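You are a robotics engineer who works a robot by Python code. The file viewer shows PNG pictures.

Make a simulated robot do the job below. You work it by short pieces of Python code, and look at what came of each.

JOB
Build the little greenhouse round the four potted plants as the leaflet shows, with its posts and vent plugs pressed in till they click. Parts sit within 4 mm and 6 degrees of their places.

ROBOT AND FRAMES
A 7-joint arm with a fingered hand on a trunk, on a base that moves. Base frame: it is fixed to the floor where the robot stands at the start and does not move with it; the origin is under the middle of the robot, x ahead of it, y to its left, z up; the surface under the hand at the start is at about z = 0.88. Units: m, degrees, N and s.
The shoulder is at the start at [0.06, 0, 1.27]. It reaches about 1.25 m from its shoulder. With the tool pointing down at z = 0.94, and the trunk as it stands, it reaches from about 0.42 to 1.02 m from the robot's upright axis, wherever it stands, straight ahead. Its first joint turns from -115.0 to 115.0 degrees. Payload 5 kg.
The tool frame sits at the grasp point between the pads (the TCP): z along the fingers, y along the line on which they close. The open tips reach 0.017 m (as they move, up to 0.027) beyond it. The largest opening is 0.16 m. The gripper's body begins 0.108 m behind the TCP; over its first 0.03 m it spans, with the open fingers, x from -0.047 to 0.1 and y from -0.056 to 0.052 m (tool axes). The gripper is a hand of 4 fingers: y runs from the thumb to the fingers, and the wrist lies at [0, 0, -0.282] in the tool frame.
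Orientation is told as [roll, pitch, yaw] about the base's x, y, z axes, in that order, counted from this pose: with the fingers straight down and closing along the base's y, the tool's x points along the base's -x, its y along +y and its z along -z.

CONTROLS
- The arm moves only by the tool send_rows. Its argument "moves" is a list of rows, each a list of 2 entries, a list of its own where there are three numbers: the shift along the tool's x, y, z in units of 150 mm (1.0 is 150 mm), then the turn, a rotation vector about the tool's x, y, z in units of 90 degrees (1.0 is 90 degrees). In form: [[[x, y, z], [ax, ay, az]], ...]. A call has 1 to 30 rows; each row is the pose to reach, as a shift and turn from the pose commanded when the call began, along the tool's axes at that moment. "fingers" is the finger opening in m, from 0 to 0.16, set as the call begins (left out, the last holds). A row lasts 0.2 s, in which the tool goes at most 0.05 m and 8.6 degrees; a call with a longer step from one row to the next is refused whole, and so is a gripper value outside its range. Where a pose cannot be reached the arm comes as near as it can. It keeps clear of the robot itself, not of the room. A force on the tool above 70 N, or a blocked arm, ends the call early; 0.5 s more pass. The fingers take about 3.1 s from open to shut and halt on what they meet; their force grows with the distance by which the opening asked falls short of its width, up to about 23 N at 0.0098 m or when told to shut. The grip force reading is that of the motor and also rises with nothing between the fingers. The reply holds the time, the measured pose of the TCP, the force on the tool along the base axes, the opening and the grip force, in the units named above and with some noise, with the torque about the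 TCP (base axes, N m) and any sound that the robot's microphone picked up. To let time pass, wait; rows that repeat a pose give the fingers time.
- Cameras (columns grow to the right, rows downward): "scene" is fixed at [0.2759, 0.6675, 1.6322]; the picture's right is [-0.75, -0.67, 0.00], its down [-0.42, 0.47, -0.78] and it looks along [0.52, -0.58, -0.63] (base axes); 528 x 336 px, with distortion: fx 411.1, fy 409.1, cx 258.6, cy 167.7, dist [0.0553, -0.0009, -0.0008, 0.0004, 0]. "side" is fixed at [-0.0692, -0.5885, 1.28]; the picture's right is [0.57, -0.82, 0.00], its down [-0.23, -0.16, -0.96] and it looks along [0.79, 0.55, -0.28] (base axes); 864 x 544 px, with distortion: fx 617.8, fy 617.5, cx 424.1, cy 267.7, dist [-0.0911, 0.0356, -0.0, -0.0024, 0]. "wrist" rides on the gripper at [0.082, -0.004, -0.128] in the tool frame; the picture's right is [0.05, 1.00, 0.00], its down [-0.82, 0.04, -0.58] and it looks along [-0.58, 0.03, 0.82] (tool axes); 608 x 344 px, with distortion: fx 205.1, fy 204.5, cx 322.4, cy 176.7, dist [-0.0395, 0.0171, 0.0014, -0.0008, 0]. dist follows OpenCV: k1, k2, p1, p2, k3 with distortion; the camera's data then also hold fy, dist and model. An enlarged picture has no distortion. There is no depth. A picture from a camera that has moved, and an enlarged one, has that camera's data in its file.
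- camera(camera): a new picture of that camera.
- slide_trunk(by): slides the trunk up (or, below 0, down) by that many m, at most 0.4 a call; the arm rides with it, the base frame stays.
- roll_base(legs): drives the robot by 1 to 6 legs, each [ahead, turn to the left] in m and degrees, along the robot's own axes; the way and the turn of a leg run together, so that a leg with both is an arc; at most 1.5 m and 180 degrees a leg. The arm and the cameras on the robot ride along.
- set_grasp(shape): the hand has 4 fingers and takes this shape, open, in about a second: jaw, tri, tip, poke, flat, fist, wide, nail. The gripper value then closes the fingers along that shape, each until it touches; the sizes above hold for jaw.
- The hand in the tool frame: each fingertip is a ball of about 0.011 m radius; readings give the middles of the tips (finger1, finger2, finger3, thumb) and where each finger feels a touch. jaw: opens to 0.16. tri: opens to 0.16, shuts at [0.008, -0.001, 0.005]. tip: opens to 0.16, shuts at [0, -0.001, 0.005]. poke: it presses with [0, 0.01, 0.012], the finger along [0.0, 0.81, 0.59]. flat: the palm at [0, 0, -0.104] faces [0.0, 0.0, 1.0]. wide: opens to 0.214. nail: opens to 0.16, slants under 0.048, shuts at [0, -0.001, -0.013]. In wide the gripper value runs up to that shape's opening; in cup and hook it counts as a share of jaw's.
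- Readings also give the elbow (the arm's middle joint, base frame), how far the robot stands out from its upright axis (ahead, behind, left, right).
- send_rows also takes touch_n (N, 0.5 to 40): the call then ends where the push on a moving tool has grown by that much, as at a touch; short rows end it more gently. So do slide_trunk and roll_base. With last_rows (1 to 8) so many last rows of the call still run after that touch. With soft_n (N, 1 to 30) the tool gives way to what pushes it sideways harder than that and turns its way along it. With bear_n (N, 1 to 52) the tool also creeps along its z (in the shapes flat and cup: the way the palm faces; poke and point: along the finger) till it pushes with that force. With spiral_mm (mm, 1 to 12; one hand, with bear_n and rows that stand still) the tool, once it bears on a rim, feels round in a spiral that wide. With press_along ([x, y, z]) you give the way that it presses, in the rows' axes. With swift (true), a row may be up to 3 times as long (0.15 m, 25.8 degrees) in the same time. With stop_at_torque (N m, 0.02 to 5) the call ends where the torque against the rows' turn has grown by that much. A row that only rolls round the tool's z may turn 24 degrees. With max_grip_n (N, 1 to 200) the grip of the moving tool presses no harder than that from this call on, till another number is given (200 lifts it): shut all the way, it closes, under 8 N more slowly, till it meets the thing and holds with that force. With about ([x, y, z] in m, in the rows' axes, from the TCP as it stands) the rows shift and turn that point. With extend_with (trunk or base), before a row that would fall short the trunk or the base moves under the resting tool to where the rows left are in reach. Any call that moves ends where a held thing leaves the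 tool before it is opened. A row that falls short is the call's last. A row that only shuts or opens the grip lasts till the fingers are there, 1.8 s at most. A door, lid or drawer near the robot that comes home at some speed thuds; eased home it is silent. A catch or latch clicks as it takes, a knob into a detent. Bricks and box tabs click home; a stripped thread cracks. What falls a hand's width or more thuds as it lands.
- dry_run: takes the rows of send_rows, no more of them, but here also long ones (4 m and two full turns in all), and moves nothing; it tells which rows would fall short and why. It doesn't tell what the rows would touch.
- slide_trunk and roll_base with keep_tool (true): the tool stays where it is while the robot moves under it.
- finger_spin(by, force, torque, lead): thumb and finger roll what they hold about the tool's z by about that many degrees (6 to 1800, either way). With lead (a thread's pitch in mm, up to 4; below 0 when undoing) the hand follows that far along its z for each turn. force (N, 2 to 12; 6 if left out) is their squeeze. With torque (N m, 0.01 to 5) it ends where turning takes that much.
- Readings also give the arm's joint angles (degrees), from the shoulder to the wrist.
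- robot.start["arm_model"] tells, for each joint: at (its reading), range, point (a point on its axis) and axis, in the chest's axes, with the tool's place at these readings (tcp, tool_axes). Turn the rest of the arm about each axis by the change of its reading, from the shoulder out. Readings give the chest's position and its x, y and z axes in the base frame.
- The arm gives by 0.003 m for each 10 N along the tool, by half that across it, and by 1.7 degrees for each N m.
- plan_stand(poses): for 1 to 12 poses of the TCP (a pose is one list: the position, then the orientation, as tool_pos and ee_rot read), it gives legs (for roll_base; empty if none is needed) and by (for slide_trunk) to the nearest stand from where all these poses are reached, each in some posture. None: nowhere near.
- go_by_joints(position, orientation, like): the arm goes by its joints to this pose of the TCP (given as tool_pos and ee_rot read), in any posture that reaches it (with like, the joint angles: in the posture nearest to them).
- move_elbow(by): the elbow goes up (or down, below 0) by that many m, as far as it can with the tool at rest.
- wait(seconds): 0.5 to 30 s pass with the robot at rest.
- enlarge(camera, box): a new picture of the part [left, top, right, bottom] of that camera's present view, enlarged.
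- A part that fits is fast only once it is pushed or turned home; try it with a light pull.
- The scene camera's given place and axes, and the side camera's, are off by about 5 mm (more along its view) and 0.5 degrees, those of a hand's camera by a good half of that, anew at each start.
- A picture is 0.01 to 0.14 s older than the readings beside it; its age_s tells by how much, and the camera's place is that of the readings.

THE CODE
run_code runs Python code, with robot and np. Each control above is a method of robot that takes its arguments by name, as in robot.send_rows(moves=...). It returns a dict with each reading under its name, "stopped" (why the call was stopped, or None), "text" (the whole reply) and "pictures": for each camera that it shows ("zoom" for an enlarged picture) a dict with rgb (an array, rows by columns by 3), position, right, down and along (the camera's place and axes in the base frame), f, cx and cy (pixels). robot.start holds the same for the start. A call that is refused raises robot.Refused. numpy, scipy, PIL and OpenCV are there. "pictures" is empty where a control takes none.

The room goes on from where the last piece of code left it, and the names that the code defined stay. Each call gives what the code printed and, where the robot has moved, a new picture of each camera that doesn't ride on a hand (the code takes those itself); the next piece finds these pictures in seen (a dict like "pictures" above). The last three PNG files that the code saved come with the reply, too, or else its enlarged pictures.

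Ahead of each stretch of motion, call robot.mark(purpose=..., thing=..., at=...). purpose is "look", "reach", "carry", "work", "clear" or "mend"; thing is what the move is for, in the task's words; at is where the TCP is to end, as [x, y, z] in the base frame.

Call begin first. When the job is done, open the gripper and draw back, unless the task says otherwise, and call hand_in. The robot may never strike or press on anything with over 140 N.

Request:
begin()

```text
The code runs in /workdir/runs/start0.
t: 0.0
tool_pos: [0.5889, -0.2469, 1.1629]
ee_rot: [0.0, 0.0, -0.1]
ft_force: [0.8, -0.2, 0.6]
moment: [0.02, -0.01, 0.01]
grip_width: 0.1601
grasp_force: 0.1
shape: jaw
fingertips: [[0.0295, 0.0902, 0.0071], [0.0001, 0.0899, 0.0068], [-0.0306, 0.0895, 0.0064], [0.0, -0.092, 0.0032]]
joint angles: [47.1, 22.3, 26.8, 112.0, -13.1, 48.6, -103.3]
elbow: [0.2268, -0.1518, 1.7195]
trunk travel left (down, up): [-0.625, 0.365]
robot x, y, heading: [-0.0011, 0.0028, 0.1]
stands out: [0.651, 0.31, 0.35, 0.355]
chest position: [0.0004, 0.0008, 1.2707]
chest axes: [[1.0, 0.0, -0.0001], [0.0, 1.0, 0.0], [0.0001, 0.0, 1.0]]
at 0 s; pictures: scene, side
```

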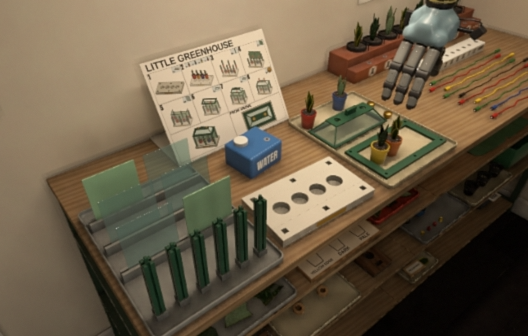

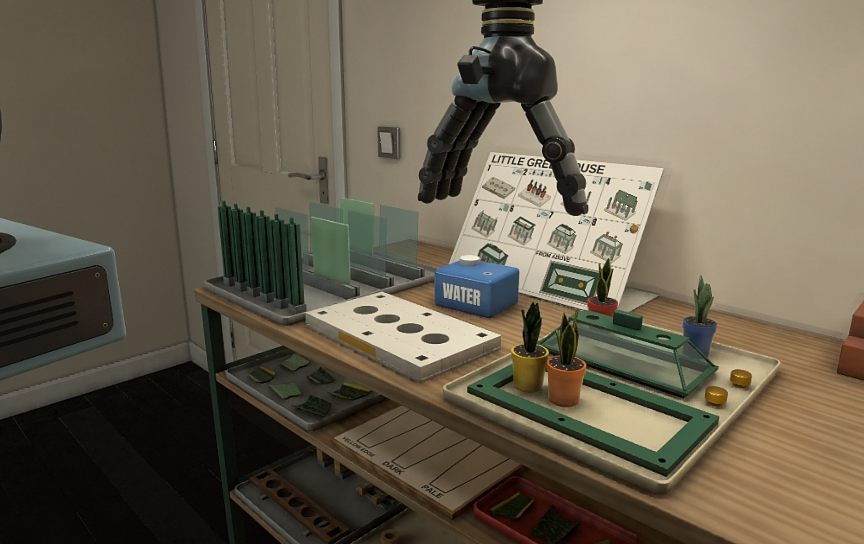

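```python
from PIL import Image
import cv2, os
print(os.getcwd())
print({k:(v if k not in('pictures',) else None) for k,v in robot.start.items()})
def save(p,name,s=1):
    im=Image.fromarray(p['rgb'])
    if s!=1: im=im.resize((int(im.width*s),int(im.height*s)),Image.LANCZOS)
    im.save(name)
r=robot.enlarge(camera='side',box=[440,140,680,320]); z=r['pictures']['zoom']; print(z['rgb'].shape, {k:v for k,v in z.items() if k!='rgb'}); save(z,'a.png')
r=robot.enlarge(camera='scene',box=[135,20,295,170]); z=r['pictures']['zoom']; print(z['rgb'].shape); save(z,'b.png')
r=robot.camera(camera='wrist'); z=r['pictures']['wrist']; save(z,'c.png',2); print({k:v for k,v in z.items() if k!='rgb'})
```

```text
/workdir/runs/start0
{'stopped': None, 'text': 't: 0.0\ntool_pos: [0.5889, -0.2469, 1.1629]\nee_rot: [0.0, 0.0, -0.1]\nft_force: [0.8, -0.2, 0.6]\nmoment: [0.02, -0.01, 0.01]\ngrip_width: 0.1601\ngrasp_force: 0.1\nshape: jaw\nfingertips: [[0.0295, 0.0902, 0.0071], [0.0001, 0.0899, 0.0068], [-0.0306, 0.0895, 0.0064], [0.0, -0.092, 0.0032]]\njoint angles: [47.1, 22.3, 26.8, 112.0, -13.1, 48.6, -103.3]\nelbow: [0.2268, -0.1518, 1.7195]\ntrunk travel left (down, up): [-0.625, 0.365]\nrobot x, y, heading: [-0.0011, 0.0028, 0.1]\nstands out: [0.651, 0.31, 0.35, 0.355]\nchest position: [0.0004, 0.0008, 1.2707]\nchest axes: [[1.0, 0.0, -0.0001], [0.0, 1.0, 0.0], [0.0001, 0.0, 1.0]]', 't': 0.0, 'tool_pos': [0.5889, -0.2469, 1.1629], 'ee_rot': [0.0, 0.0, -0.1], 'ft_force': [0.8, -0.2, 0.6], 'moment': [0.02, -0.01, 0.01], 'grip_width': 0.1601, 'grasp_force': 0.1, 'shape': 'jaw', 'fingertips': [[0.0295, 0.0902, 0.0071], [0.0001, 0.0899, 0.0068], [-0.0306, 0.0895, 0.0064], [0.0, -0.092, 0.0032]], 'joint angles': [47.1, 22.3, 26.8, 112.0, -13.1, 48.6, -103.3], 'elbow': [0.2268, -0.1518, 1.7195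], 'trunk travel left (down, up)': [-0.625, 0.365], 'robot x, y, heading': [-0.0011, 0.0028, 0.1], 'stands out': [0.651, 0.31, 0.35, 0.355], 'chest position': [0.0004, 0.0008, 1.2707], 'chest axes': [[1.0, 0.0, -0.0001], [0.0, 1.0, 0.0], [0.0001, 0.0, 1.0]], 'pictures': None, 'arm_model': {'at': [47.13, 22.25, 26.82, 112.04, -13.11, 48.64, -103.31], 'range': [[-112.0, 112.0], [-18.0, 155.0], [-147.0, 147.0], [2.0, 147.0], [-164.0, 164.0], [-115.0, 115.0], [-172.0, 172.0]], 'point': [[0.0599, 0.0001, -0.0999], [0.0599, 0.0001, 0.0001], [0.0985, -0.0415, 0.1387], [0.2271, -0.1514, 0.4475], [0.3596, -0.1927, 0.3817], [0.5886, -0.2468, 0.1747], [0.5886, -0.2467, 0.1047]], 'axis': [[0.0001, 0.0, -1.0], [0.7329, 0.6804, 0.0], [0.2576, -0.2775, 0.9255], [0.3699, 0.9132, 0.1709], [0.7308, -0.1724, -0.6605], [0.2301, 0.9732, 0.0005], [0.0004, 0.0004, -1.0]], 'slides': [False, False, False, False, False, False, False], 'tcp': [0.5887, -0.2467, -0.107], 'tool_axes': [[-1.0, -0.0001, -0.0004], [-0.0001, 1.0, 0.0004], [0.0004, 0.0004, -1.0]]}}
(544, 864, 3) {'position': array([-0.0692, -0.5885,  1.28  ]), 'right': array([ 0.568, -0.823,  0.   ]), 'down': array([-0.2268, -0.1565, -0.9613]), 'along': array([ 0.7911,  0.546 , -0.2756]), 'f': 1829.1, 'cx': 21.1, 'cy': 386.2, 'age_s': 0.086}
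(335, 528, 3)
{'position': array([ 0.5083, -0.2511,  1.2896]), 'right': array([-0.0503,  0.9988,  0.0013]), 'down': array([0.8162, 0.0403, 0.5764]), 'along': array([ 0.5756,  0.0301, -0.8172]), 'f': 205.1, 'cx': 322.4, 'cy': 176.7, 'fy': 204.5, 'dist': array([-0.0395,  0.0171,  0.0014, -0.0008,  0.    ]), 'model': 'radial', 'age_s': 0.021}
at 0 s; pictures: a.png, b.png, c.png
```

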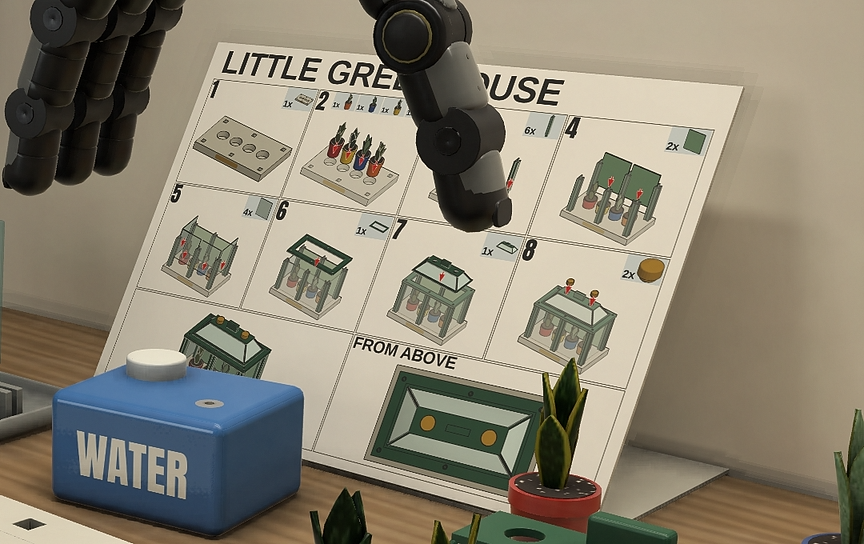

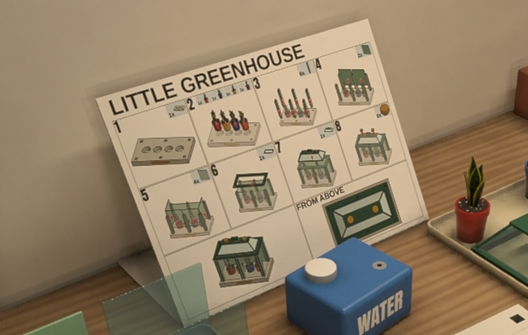

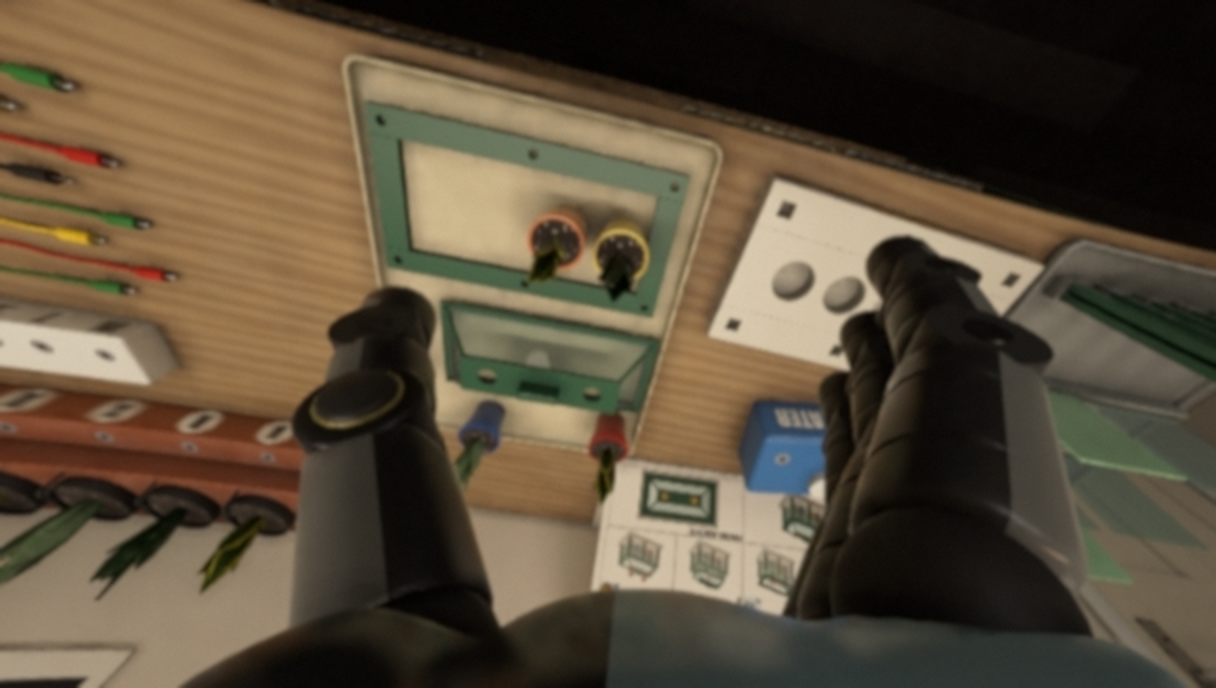

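```python
def zoom(cam,box,name=None,s=1):
    r=robot.enlarge(camera=cam,box=box); z=r['pictures']['zoom']
    if name: save(z,name,s)
    return z
zoom('side',[478,158,578,221],'a.png',1.5)
zoom('side',[565,165,665,228],'b.png',1.5)
zoom('side',[462,200,562,263],'c.png',1.5)
```

```text
at 0 s; pictures: a.png, b.png, c.png
```

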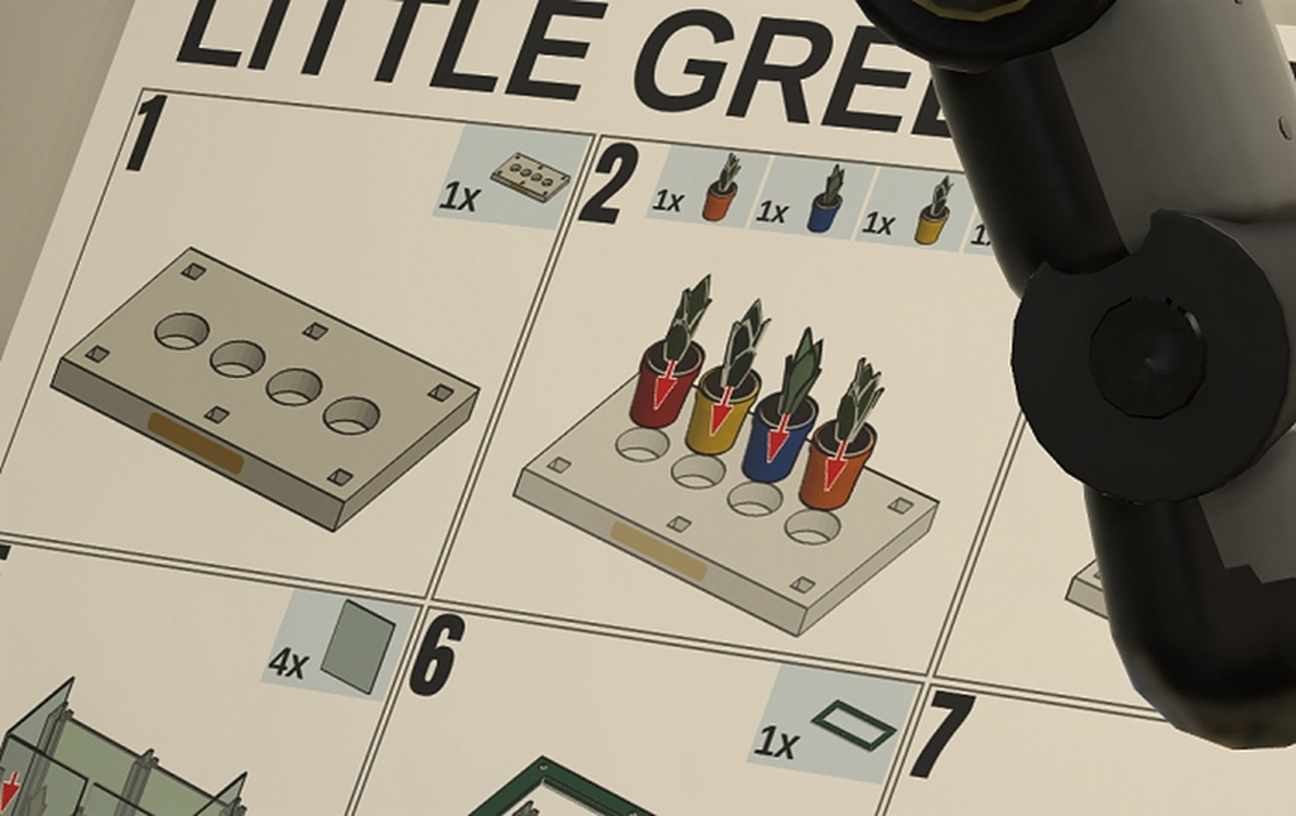

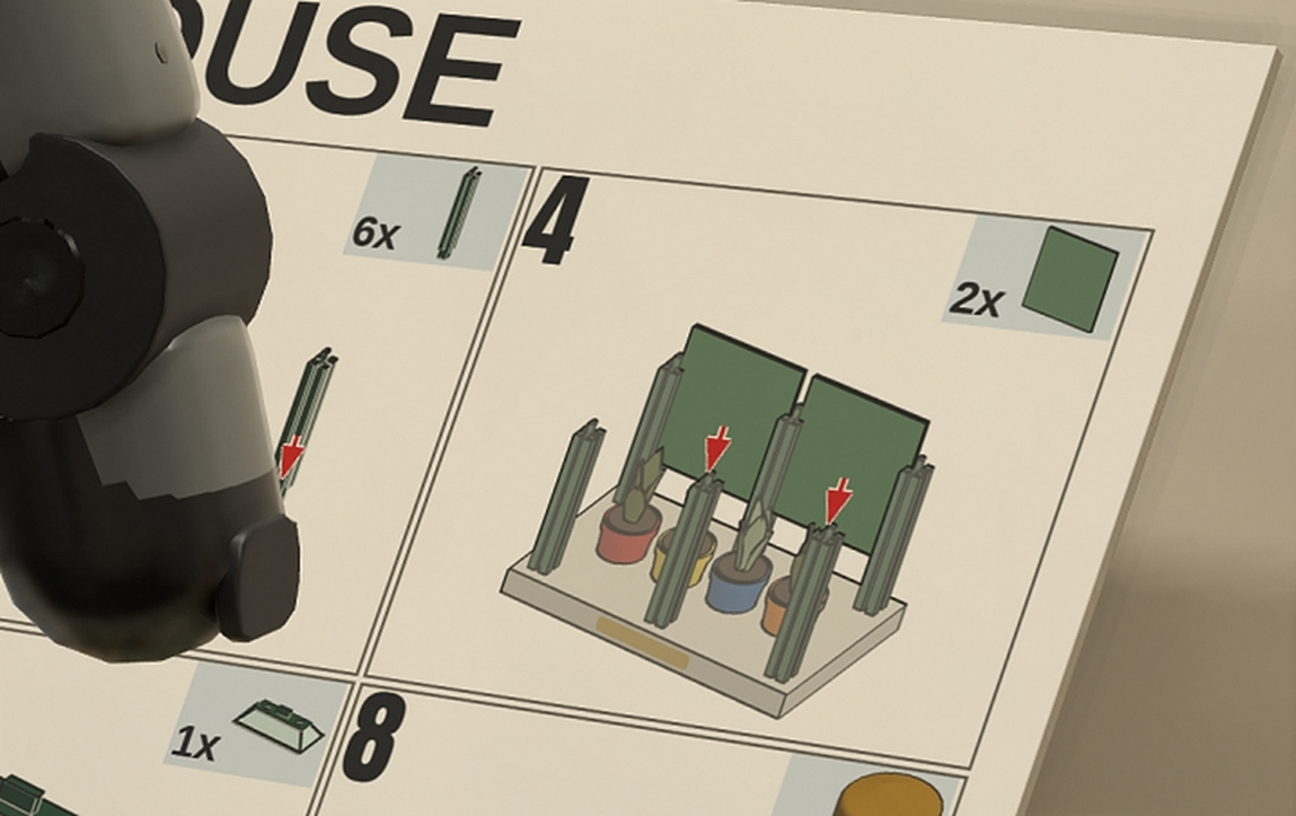

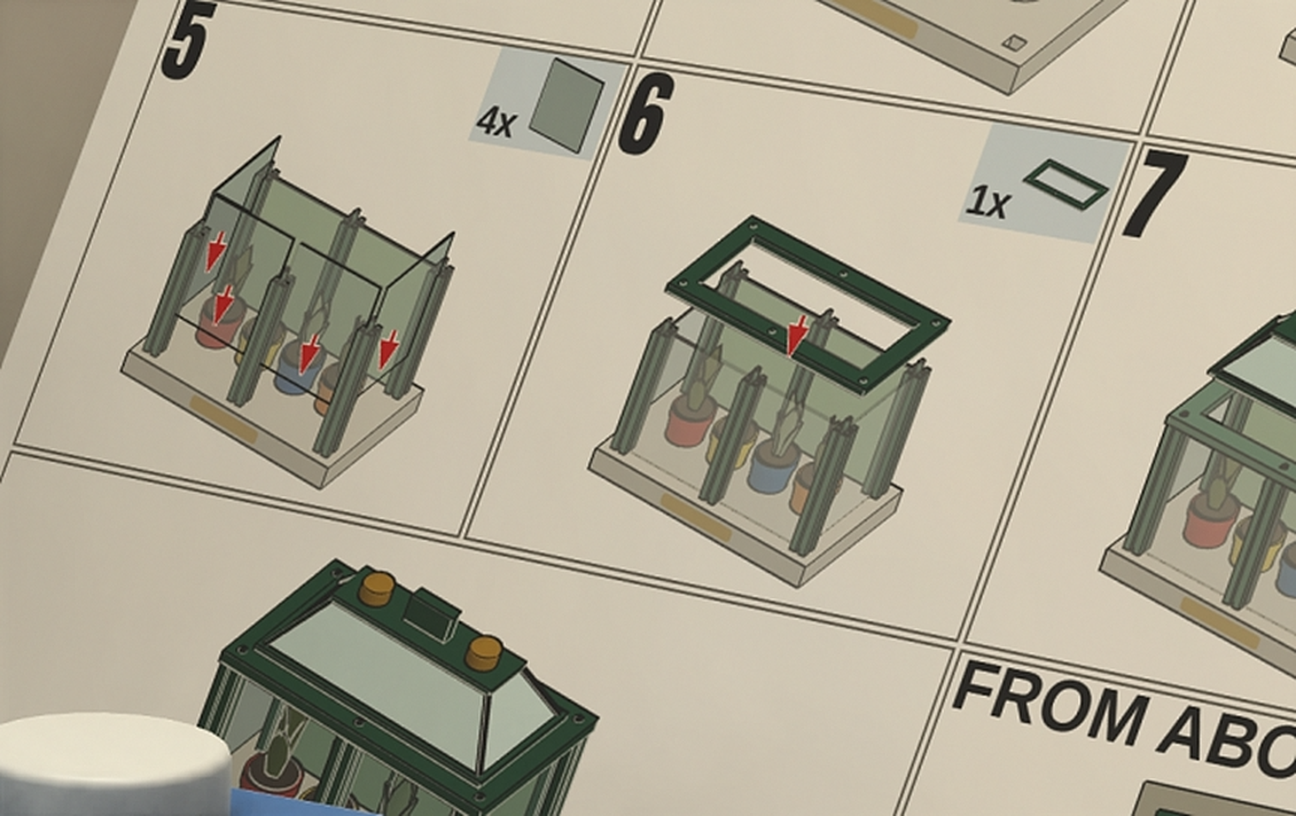

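```python
zoom('side',[535,205,645,275],'a.png',1.5)
zoom('side',[195,185,345,335],'b.png',1.5)
zoom('side',[290,270,520,400],'c.png',1.5)
```

```text
at 0 s; pictures: a.png, b.png, c.png
```

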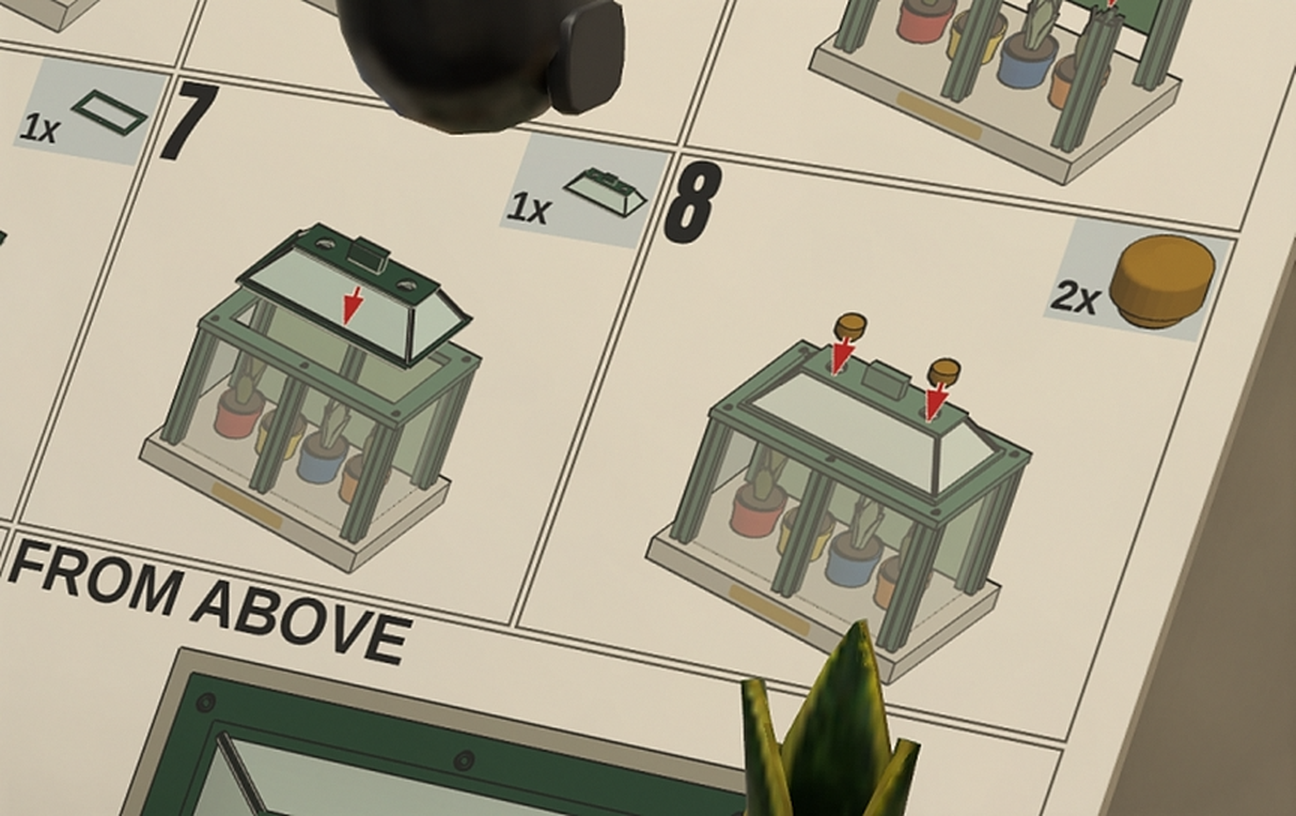

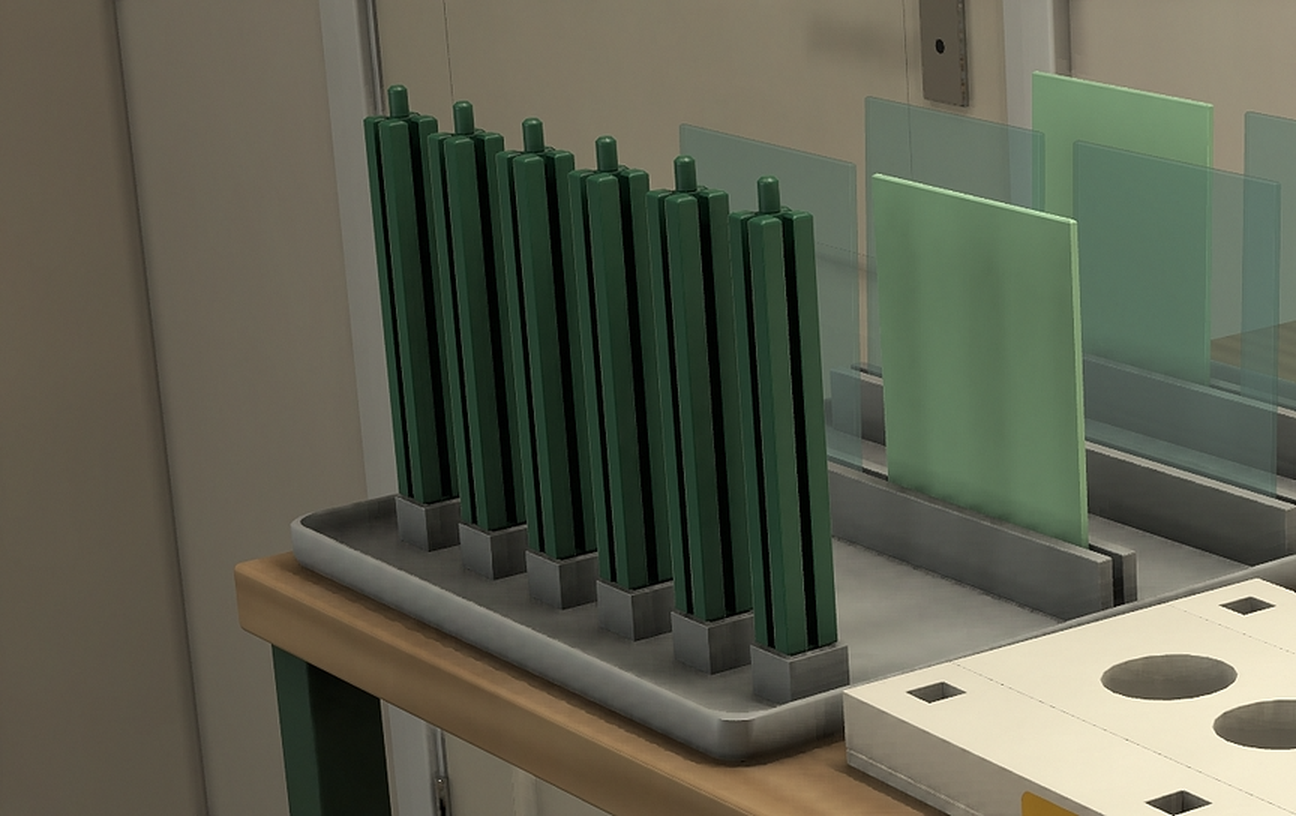

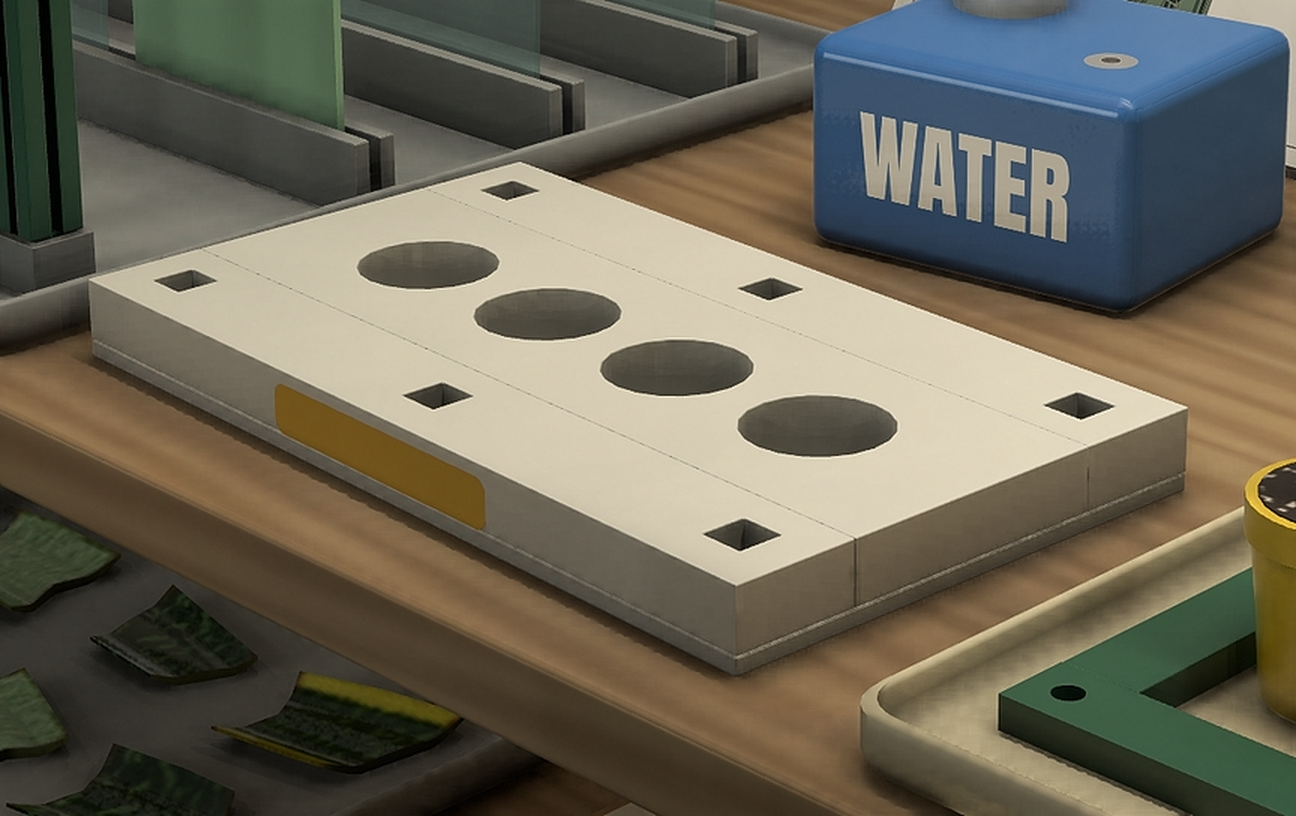

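```python
zoom('side',[430,250,790,500],'a.png',1.5)
zoom('side',[265,185,445,305],'b.png',1.5)
zoom('scene',[70,130,300,336],'c.png',2.5)
```

```text
at 0 s; pictures: a.png, b.png, c.png
```

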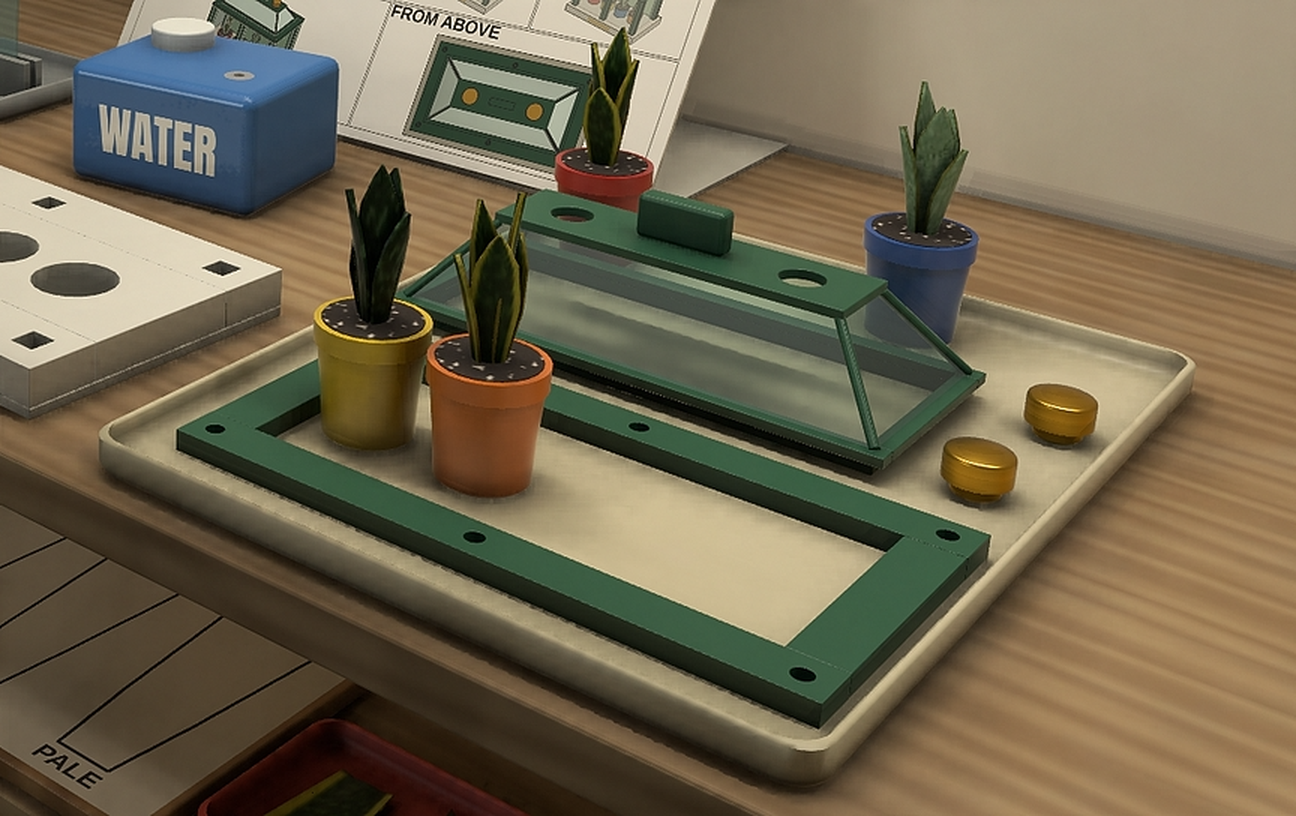

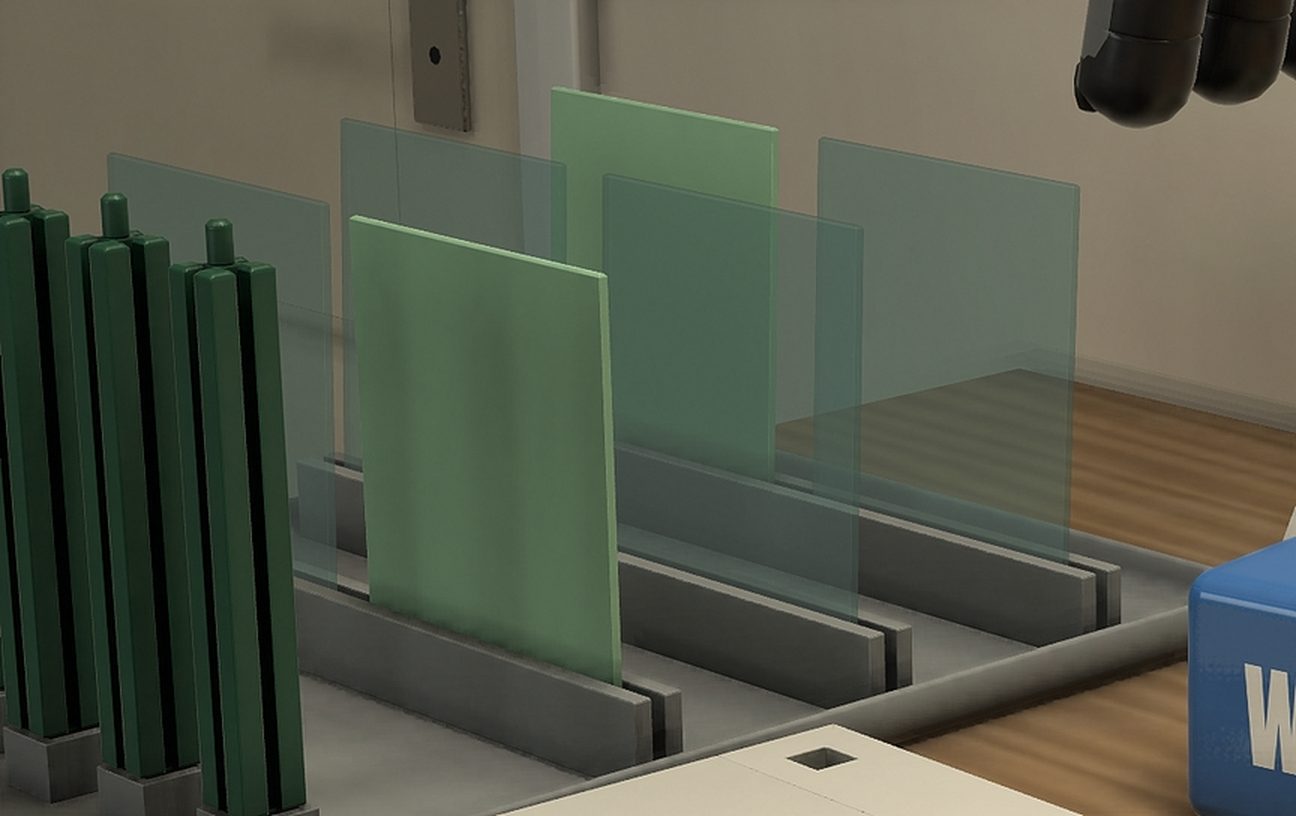

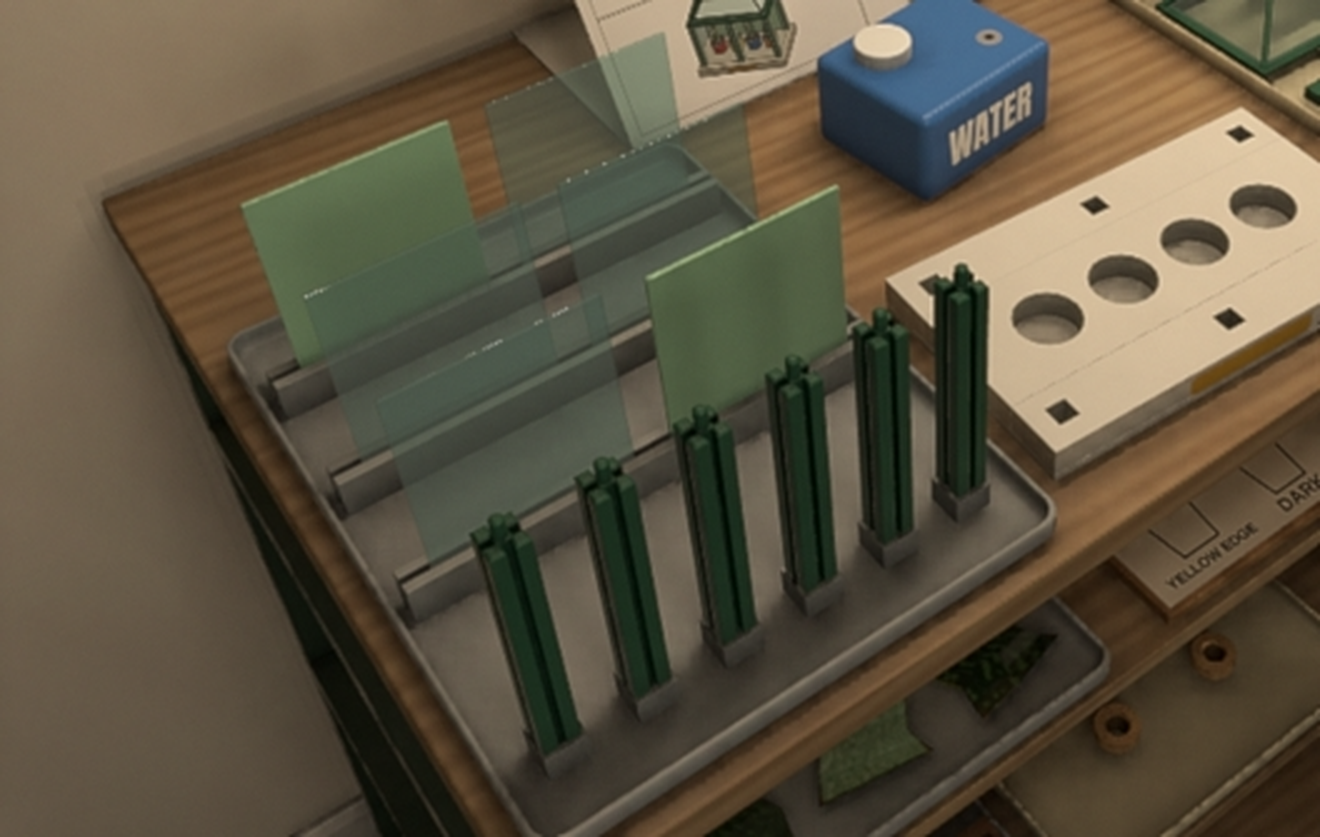

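```python
lib = r'''
import numpy as np, cv2, pickle
from PIL import Image, ImageDraw
from scipy.spatial.transform import Rotation as Rot
from scipy.optimize import least_squares
np.set_printoptions(precision=4,suppress=True,linewidth=160)
R0=np.array([[-1,0,0],[0,1,0],[0,0,-1.]])
def Rtool(rpy): return Rot.from_euler('xyz',rpy,degrees=True).as_matrix()@R0
def rpy_of(R): return Rot.from_matrix(R@R0.T).as_euler('xyz',degrees=True)
def camR(p):
    M=np.array([p['right'],p['down'],p['along']]).T
    u,s,vt=np.linalg.svd(M); return u@vt
def norm_xy(p,uv):
    uv=np.atleast_2d(np.array(uv,float))
    f=p['f']; fy=p.get('fy',f)
    if p.get('dist') is not None:
        K=np.array([[f,0,p['cx']],[0,fy,p['cy']],[0,0,1]])
        return cv2.undistortPointsIter(uv.reshape(-1,1,2),K,np.array(p['dist'],float),None,None,(3,50,1e-9)).reshape(-1,2)
    return np.c_[(uv[:,0]-p['cx'])/f,(uv[:,1]-p['cy'])/fy]
def pix_of(p,xy):
    xy=np.atleast_2d(xy); f=p['f']; fy=p.get('fy',f)
    x,y=xy[:,0],xy[:,1]
    if p.get('dist') is not None:
        k1,k2,p1,p2,k3=p['dist']; r2=x*x+y*y; rad=1+k1*r2+k2*r2**2+k3*r2**3
        x,y=x*rad+2*p1*x*y+p2*(r2+2*x*x), y*rad+p1*(r2+2*y*y)+2*p2*x*y
    return np.c_[f*x+p['cx'],fy*y+p['cy']]
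CAL={'side':np.zeros(6),'scene':np.zeros(6),'wrist':np.zeros(6)}
def pose(p,cal=None):
    c=(cal or CAL)[p['cam']]; R=p['R']
    return p['position']+R@c[:3], R@Rot.from_rotvec(c[3:6]).as_matrix()
def ray(p,uv,cal=None):
    o,R=pose(p,cal); xy=norm_xy(p,uv); d=np.c_[xy,np.ones(len(xy))]@R.T
    return o,d/np.linalg.norm(d,axis=1)[:,None]
def proj(p,X,cal=None):
    o,R=pose(p,cal); c=(np.atleast_2d(X)-o)@R
    return pix_of(p,c[:,:2]/c[:,2:3])
def onz(p,uv,z):
    o,d=ray(p,uv); return (o+d*((z-o[2])/d[:,2:3])).squeeze()
def tri(*obs):
    A=np.zeros((3,3)); b=np.zeros(3); L=[]
    for p,uv in obs:
        o,d=ray(p,uv); d=d[0]; M=np.eye(3)-np.outer(d,d); A+=M; b+=M@o; L.append((M,o))
    X=np.linalg.solve(A,b)
    return X,[round(float(np.linalg.norm(M@(X-o))*1000),2) for M,o in L]
def show(p,name,s=1.5,pts=None,lines=None,grid=0,crop=None,gain=1.0,gamma=1.0):
    a=p['rgb']
    if gain!=1.0 or gamma!=1.0: a=np.clip(((a/255.)**gamma)*255*gain,0,255).astype(np.uint8)
    x0=y0=0
    if crop is not None:
        x0,y0,x1,y1=crop; a=a[y0:y1,x0:x1]
    im=Image.fromarray(a); im=im.resize((int(im.width*s),int(im.height*s)),Image.BICUBIC); d=ImageDraw.Draw(im)
    T=lambda u,v:((u-x0+.5)*s-.5,(v-y0+.5)*s-.5)
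    if grid:
        for u in range(-(-x0//grid)*grid,x0+a.shape[1],grid):
            X=T(u,0)[0]; d.line([X,0,X,8],fill=(255,255,0)); d.text((X+2,8),str(u),fill=(255,255,0))
            for v in range(-(-y0//grid)*grid,y0+a.shape[0],grid):
                Y=T(0,v)[1]; d.line([X-2,Y,X+2,Y],fill=(0,255,255)); d.line([X,Y-2,X,Y+2],fill=(0,255,255))
        for v in range(-(-y0//grid)*grid,y0+a.shape[0],grid):
            Y=T(0,v)[1]; d.line([0,Y,8,Y],fill=(255,255,0)); d.text((10,Y-5),str(v),fill=(255,255,0))
    if pts is not None:
        for u,v in proj(p,np.array(pts)):
            X,Y=T(u,v); d.line([X-5,Y,X+5,Y],fill=(255,0,0)); d.line([X,Y-5,X,Y+5],fill=(255,0,0))
    if lines is not None:
        for L in lines:
            L=np.array(L); LL=np.vstack([np.linspace(L[i],L[i+1],6) for i in range(len(L)-1)])
            d.line([T(u,v) for u,v in proj(p,LL)],fill=(255,0,255))
    im.save(name)
'''
open('lib.py','w').write(lib); exec(lib)
def tag(z,cam,r):
    z=dict(z); z['cam']=cam; z['R']=camR(z); z['position']=np.array(z['position'],float)
    z['tool_pos']=r.get('tool_pos'); z['ee_rot']=r.get('ee_rot'); return z
def zoom(cam,box):
    r=robot.enlarge(camera=cam,box=[int(b) for b in box]); return tag(r['pictures']['zoom'],cam,r)
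def shot(cam):
    r=robot.camera(camera=cam); return tag(r['pictures'][cam],cam,r)
P={}
P['side0']=shot('side'); P['scene0']=shot('scene'); P['w0']=shot('wrist')
print(robot.camera(camera='side').keys())
P['sb']=zoom('side',[295,265,511,401]); P['cb']=zoom('scene',[238,150,386,250]); 
P['wb']=zoom('wrist',[340,70,540,200])
for k in ['sb','cb','wb']: print(k,P[k]['rgb'].shape,P[k]['f'],P[k]['cx'],P[k]['cy'],P[k]['right'],P[k]['along'])
show(P['sb'],'a.png',1.5,grid=50); show(P['cb'],'b.png',2.5,grid=50); show(P['wb'],'c.png',2,grid=50)
```

```text
dict_keys(['stopped', 'text', 'taken', 'pictures'])
sb (544, 864, 3) 2453.5 515.8 10.6 [ 0.568 -0.823  0.   ] [ 0.7911  0.546  -0.2756]
cb (335, 528, 3) 1372.1 86.8 59.1 [-0.7462 -0.6658  0.    ] [ 0.5179 -0.5805 -0.6283]
wb (346, 608, 3) 530.3 -7.7 284.5 [-0.0503  0.9988  0.0013] [ 0.5756  0.0301 -0.8172]
at 0 s; pictures: a.png, b.png, c.png
```

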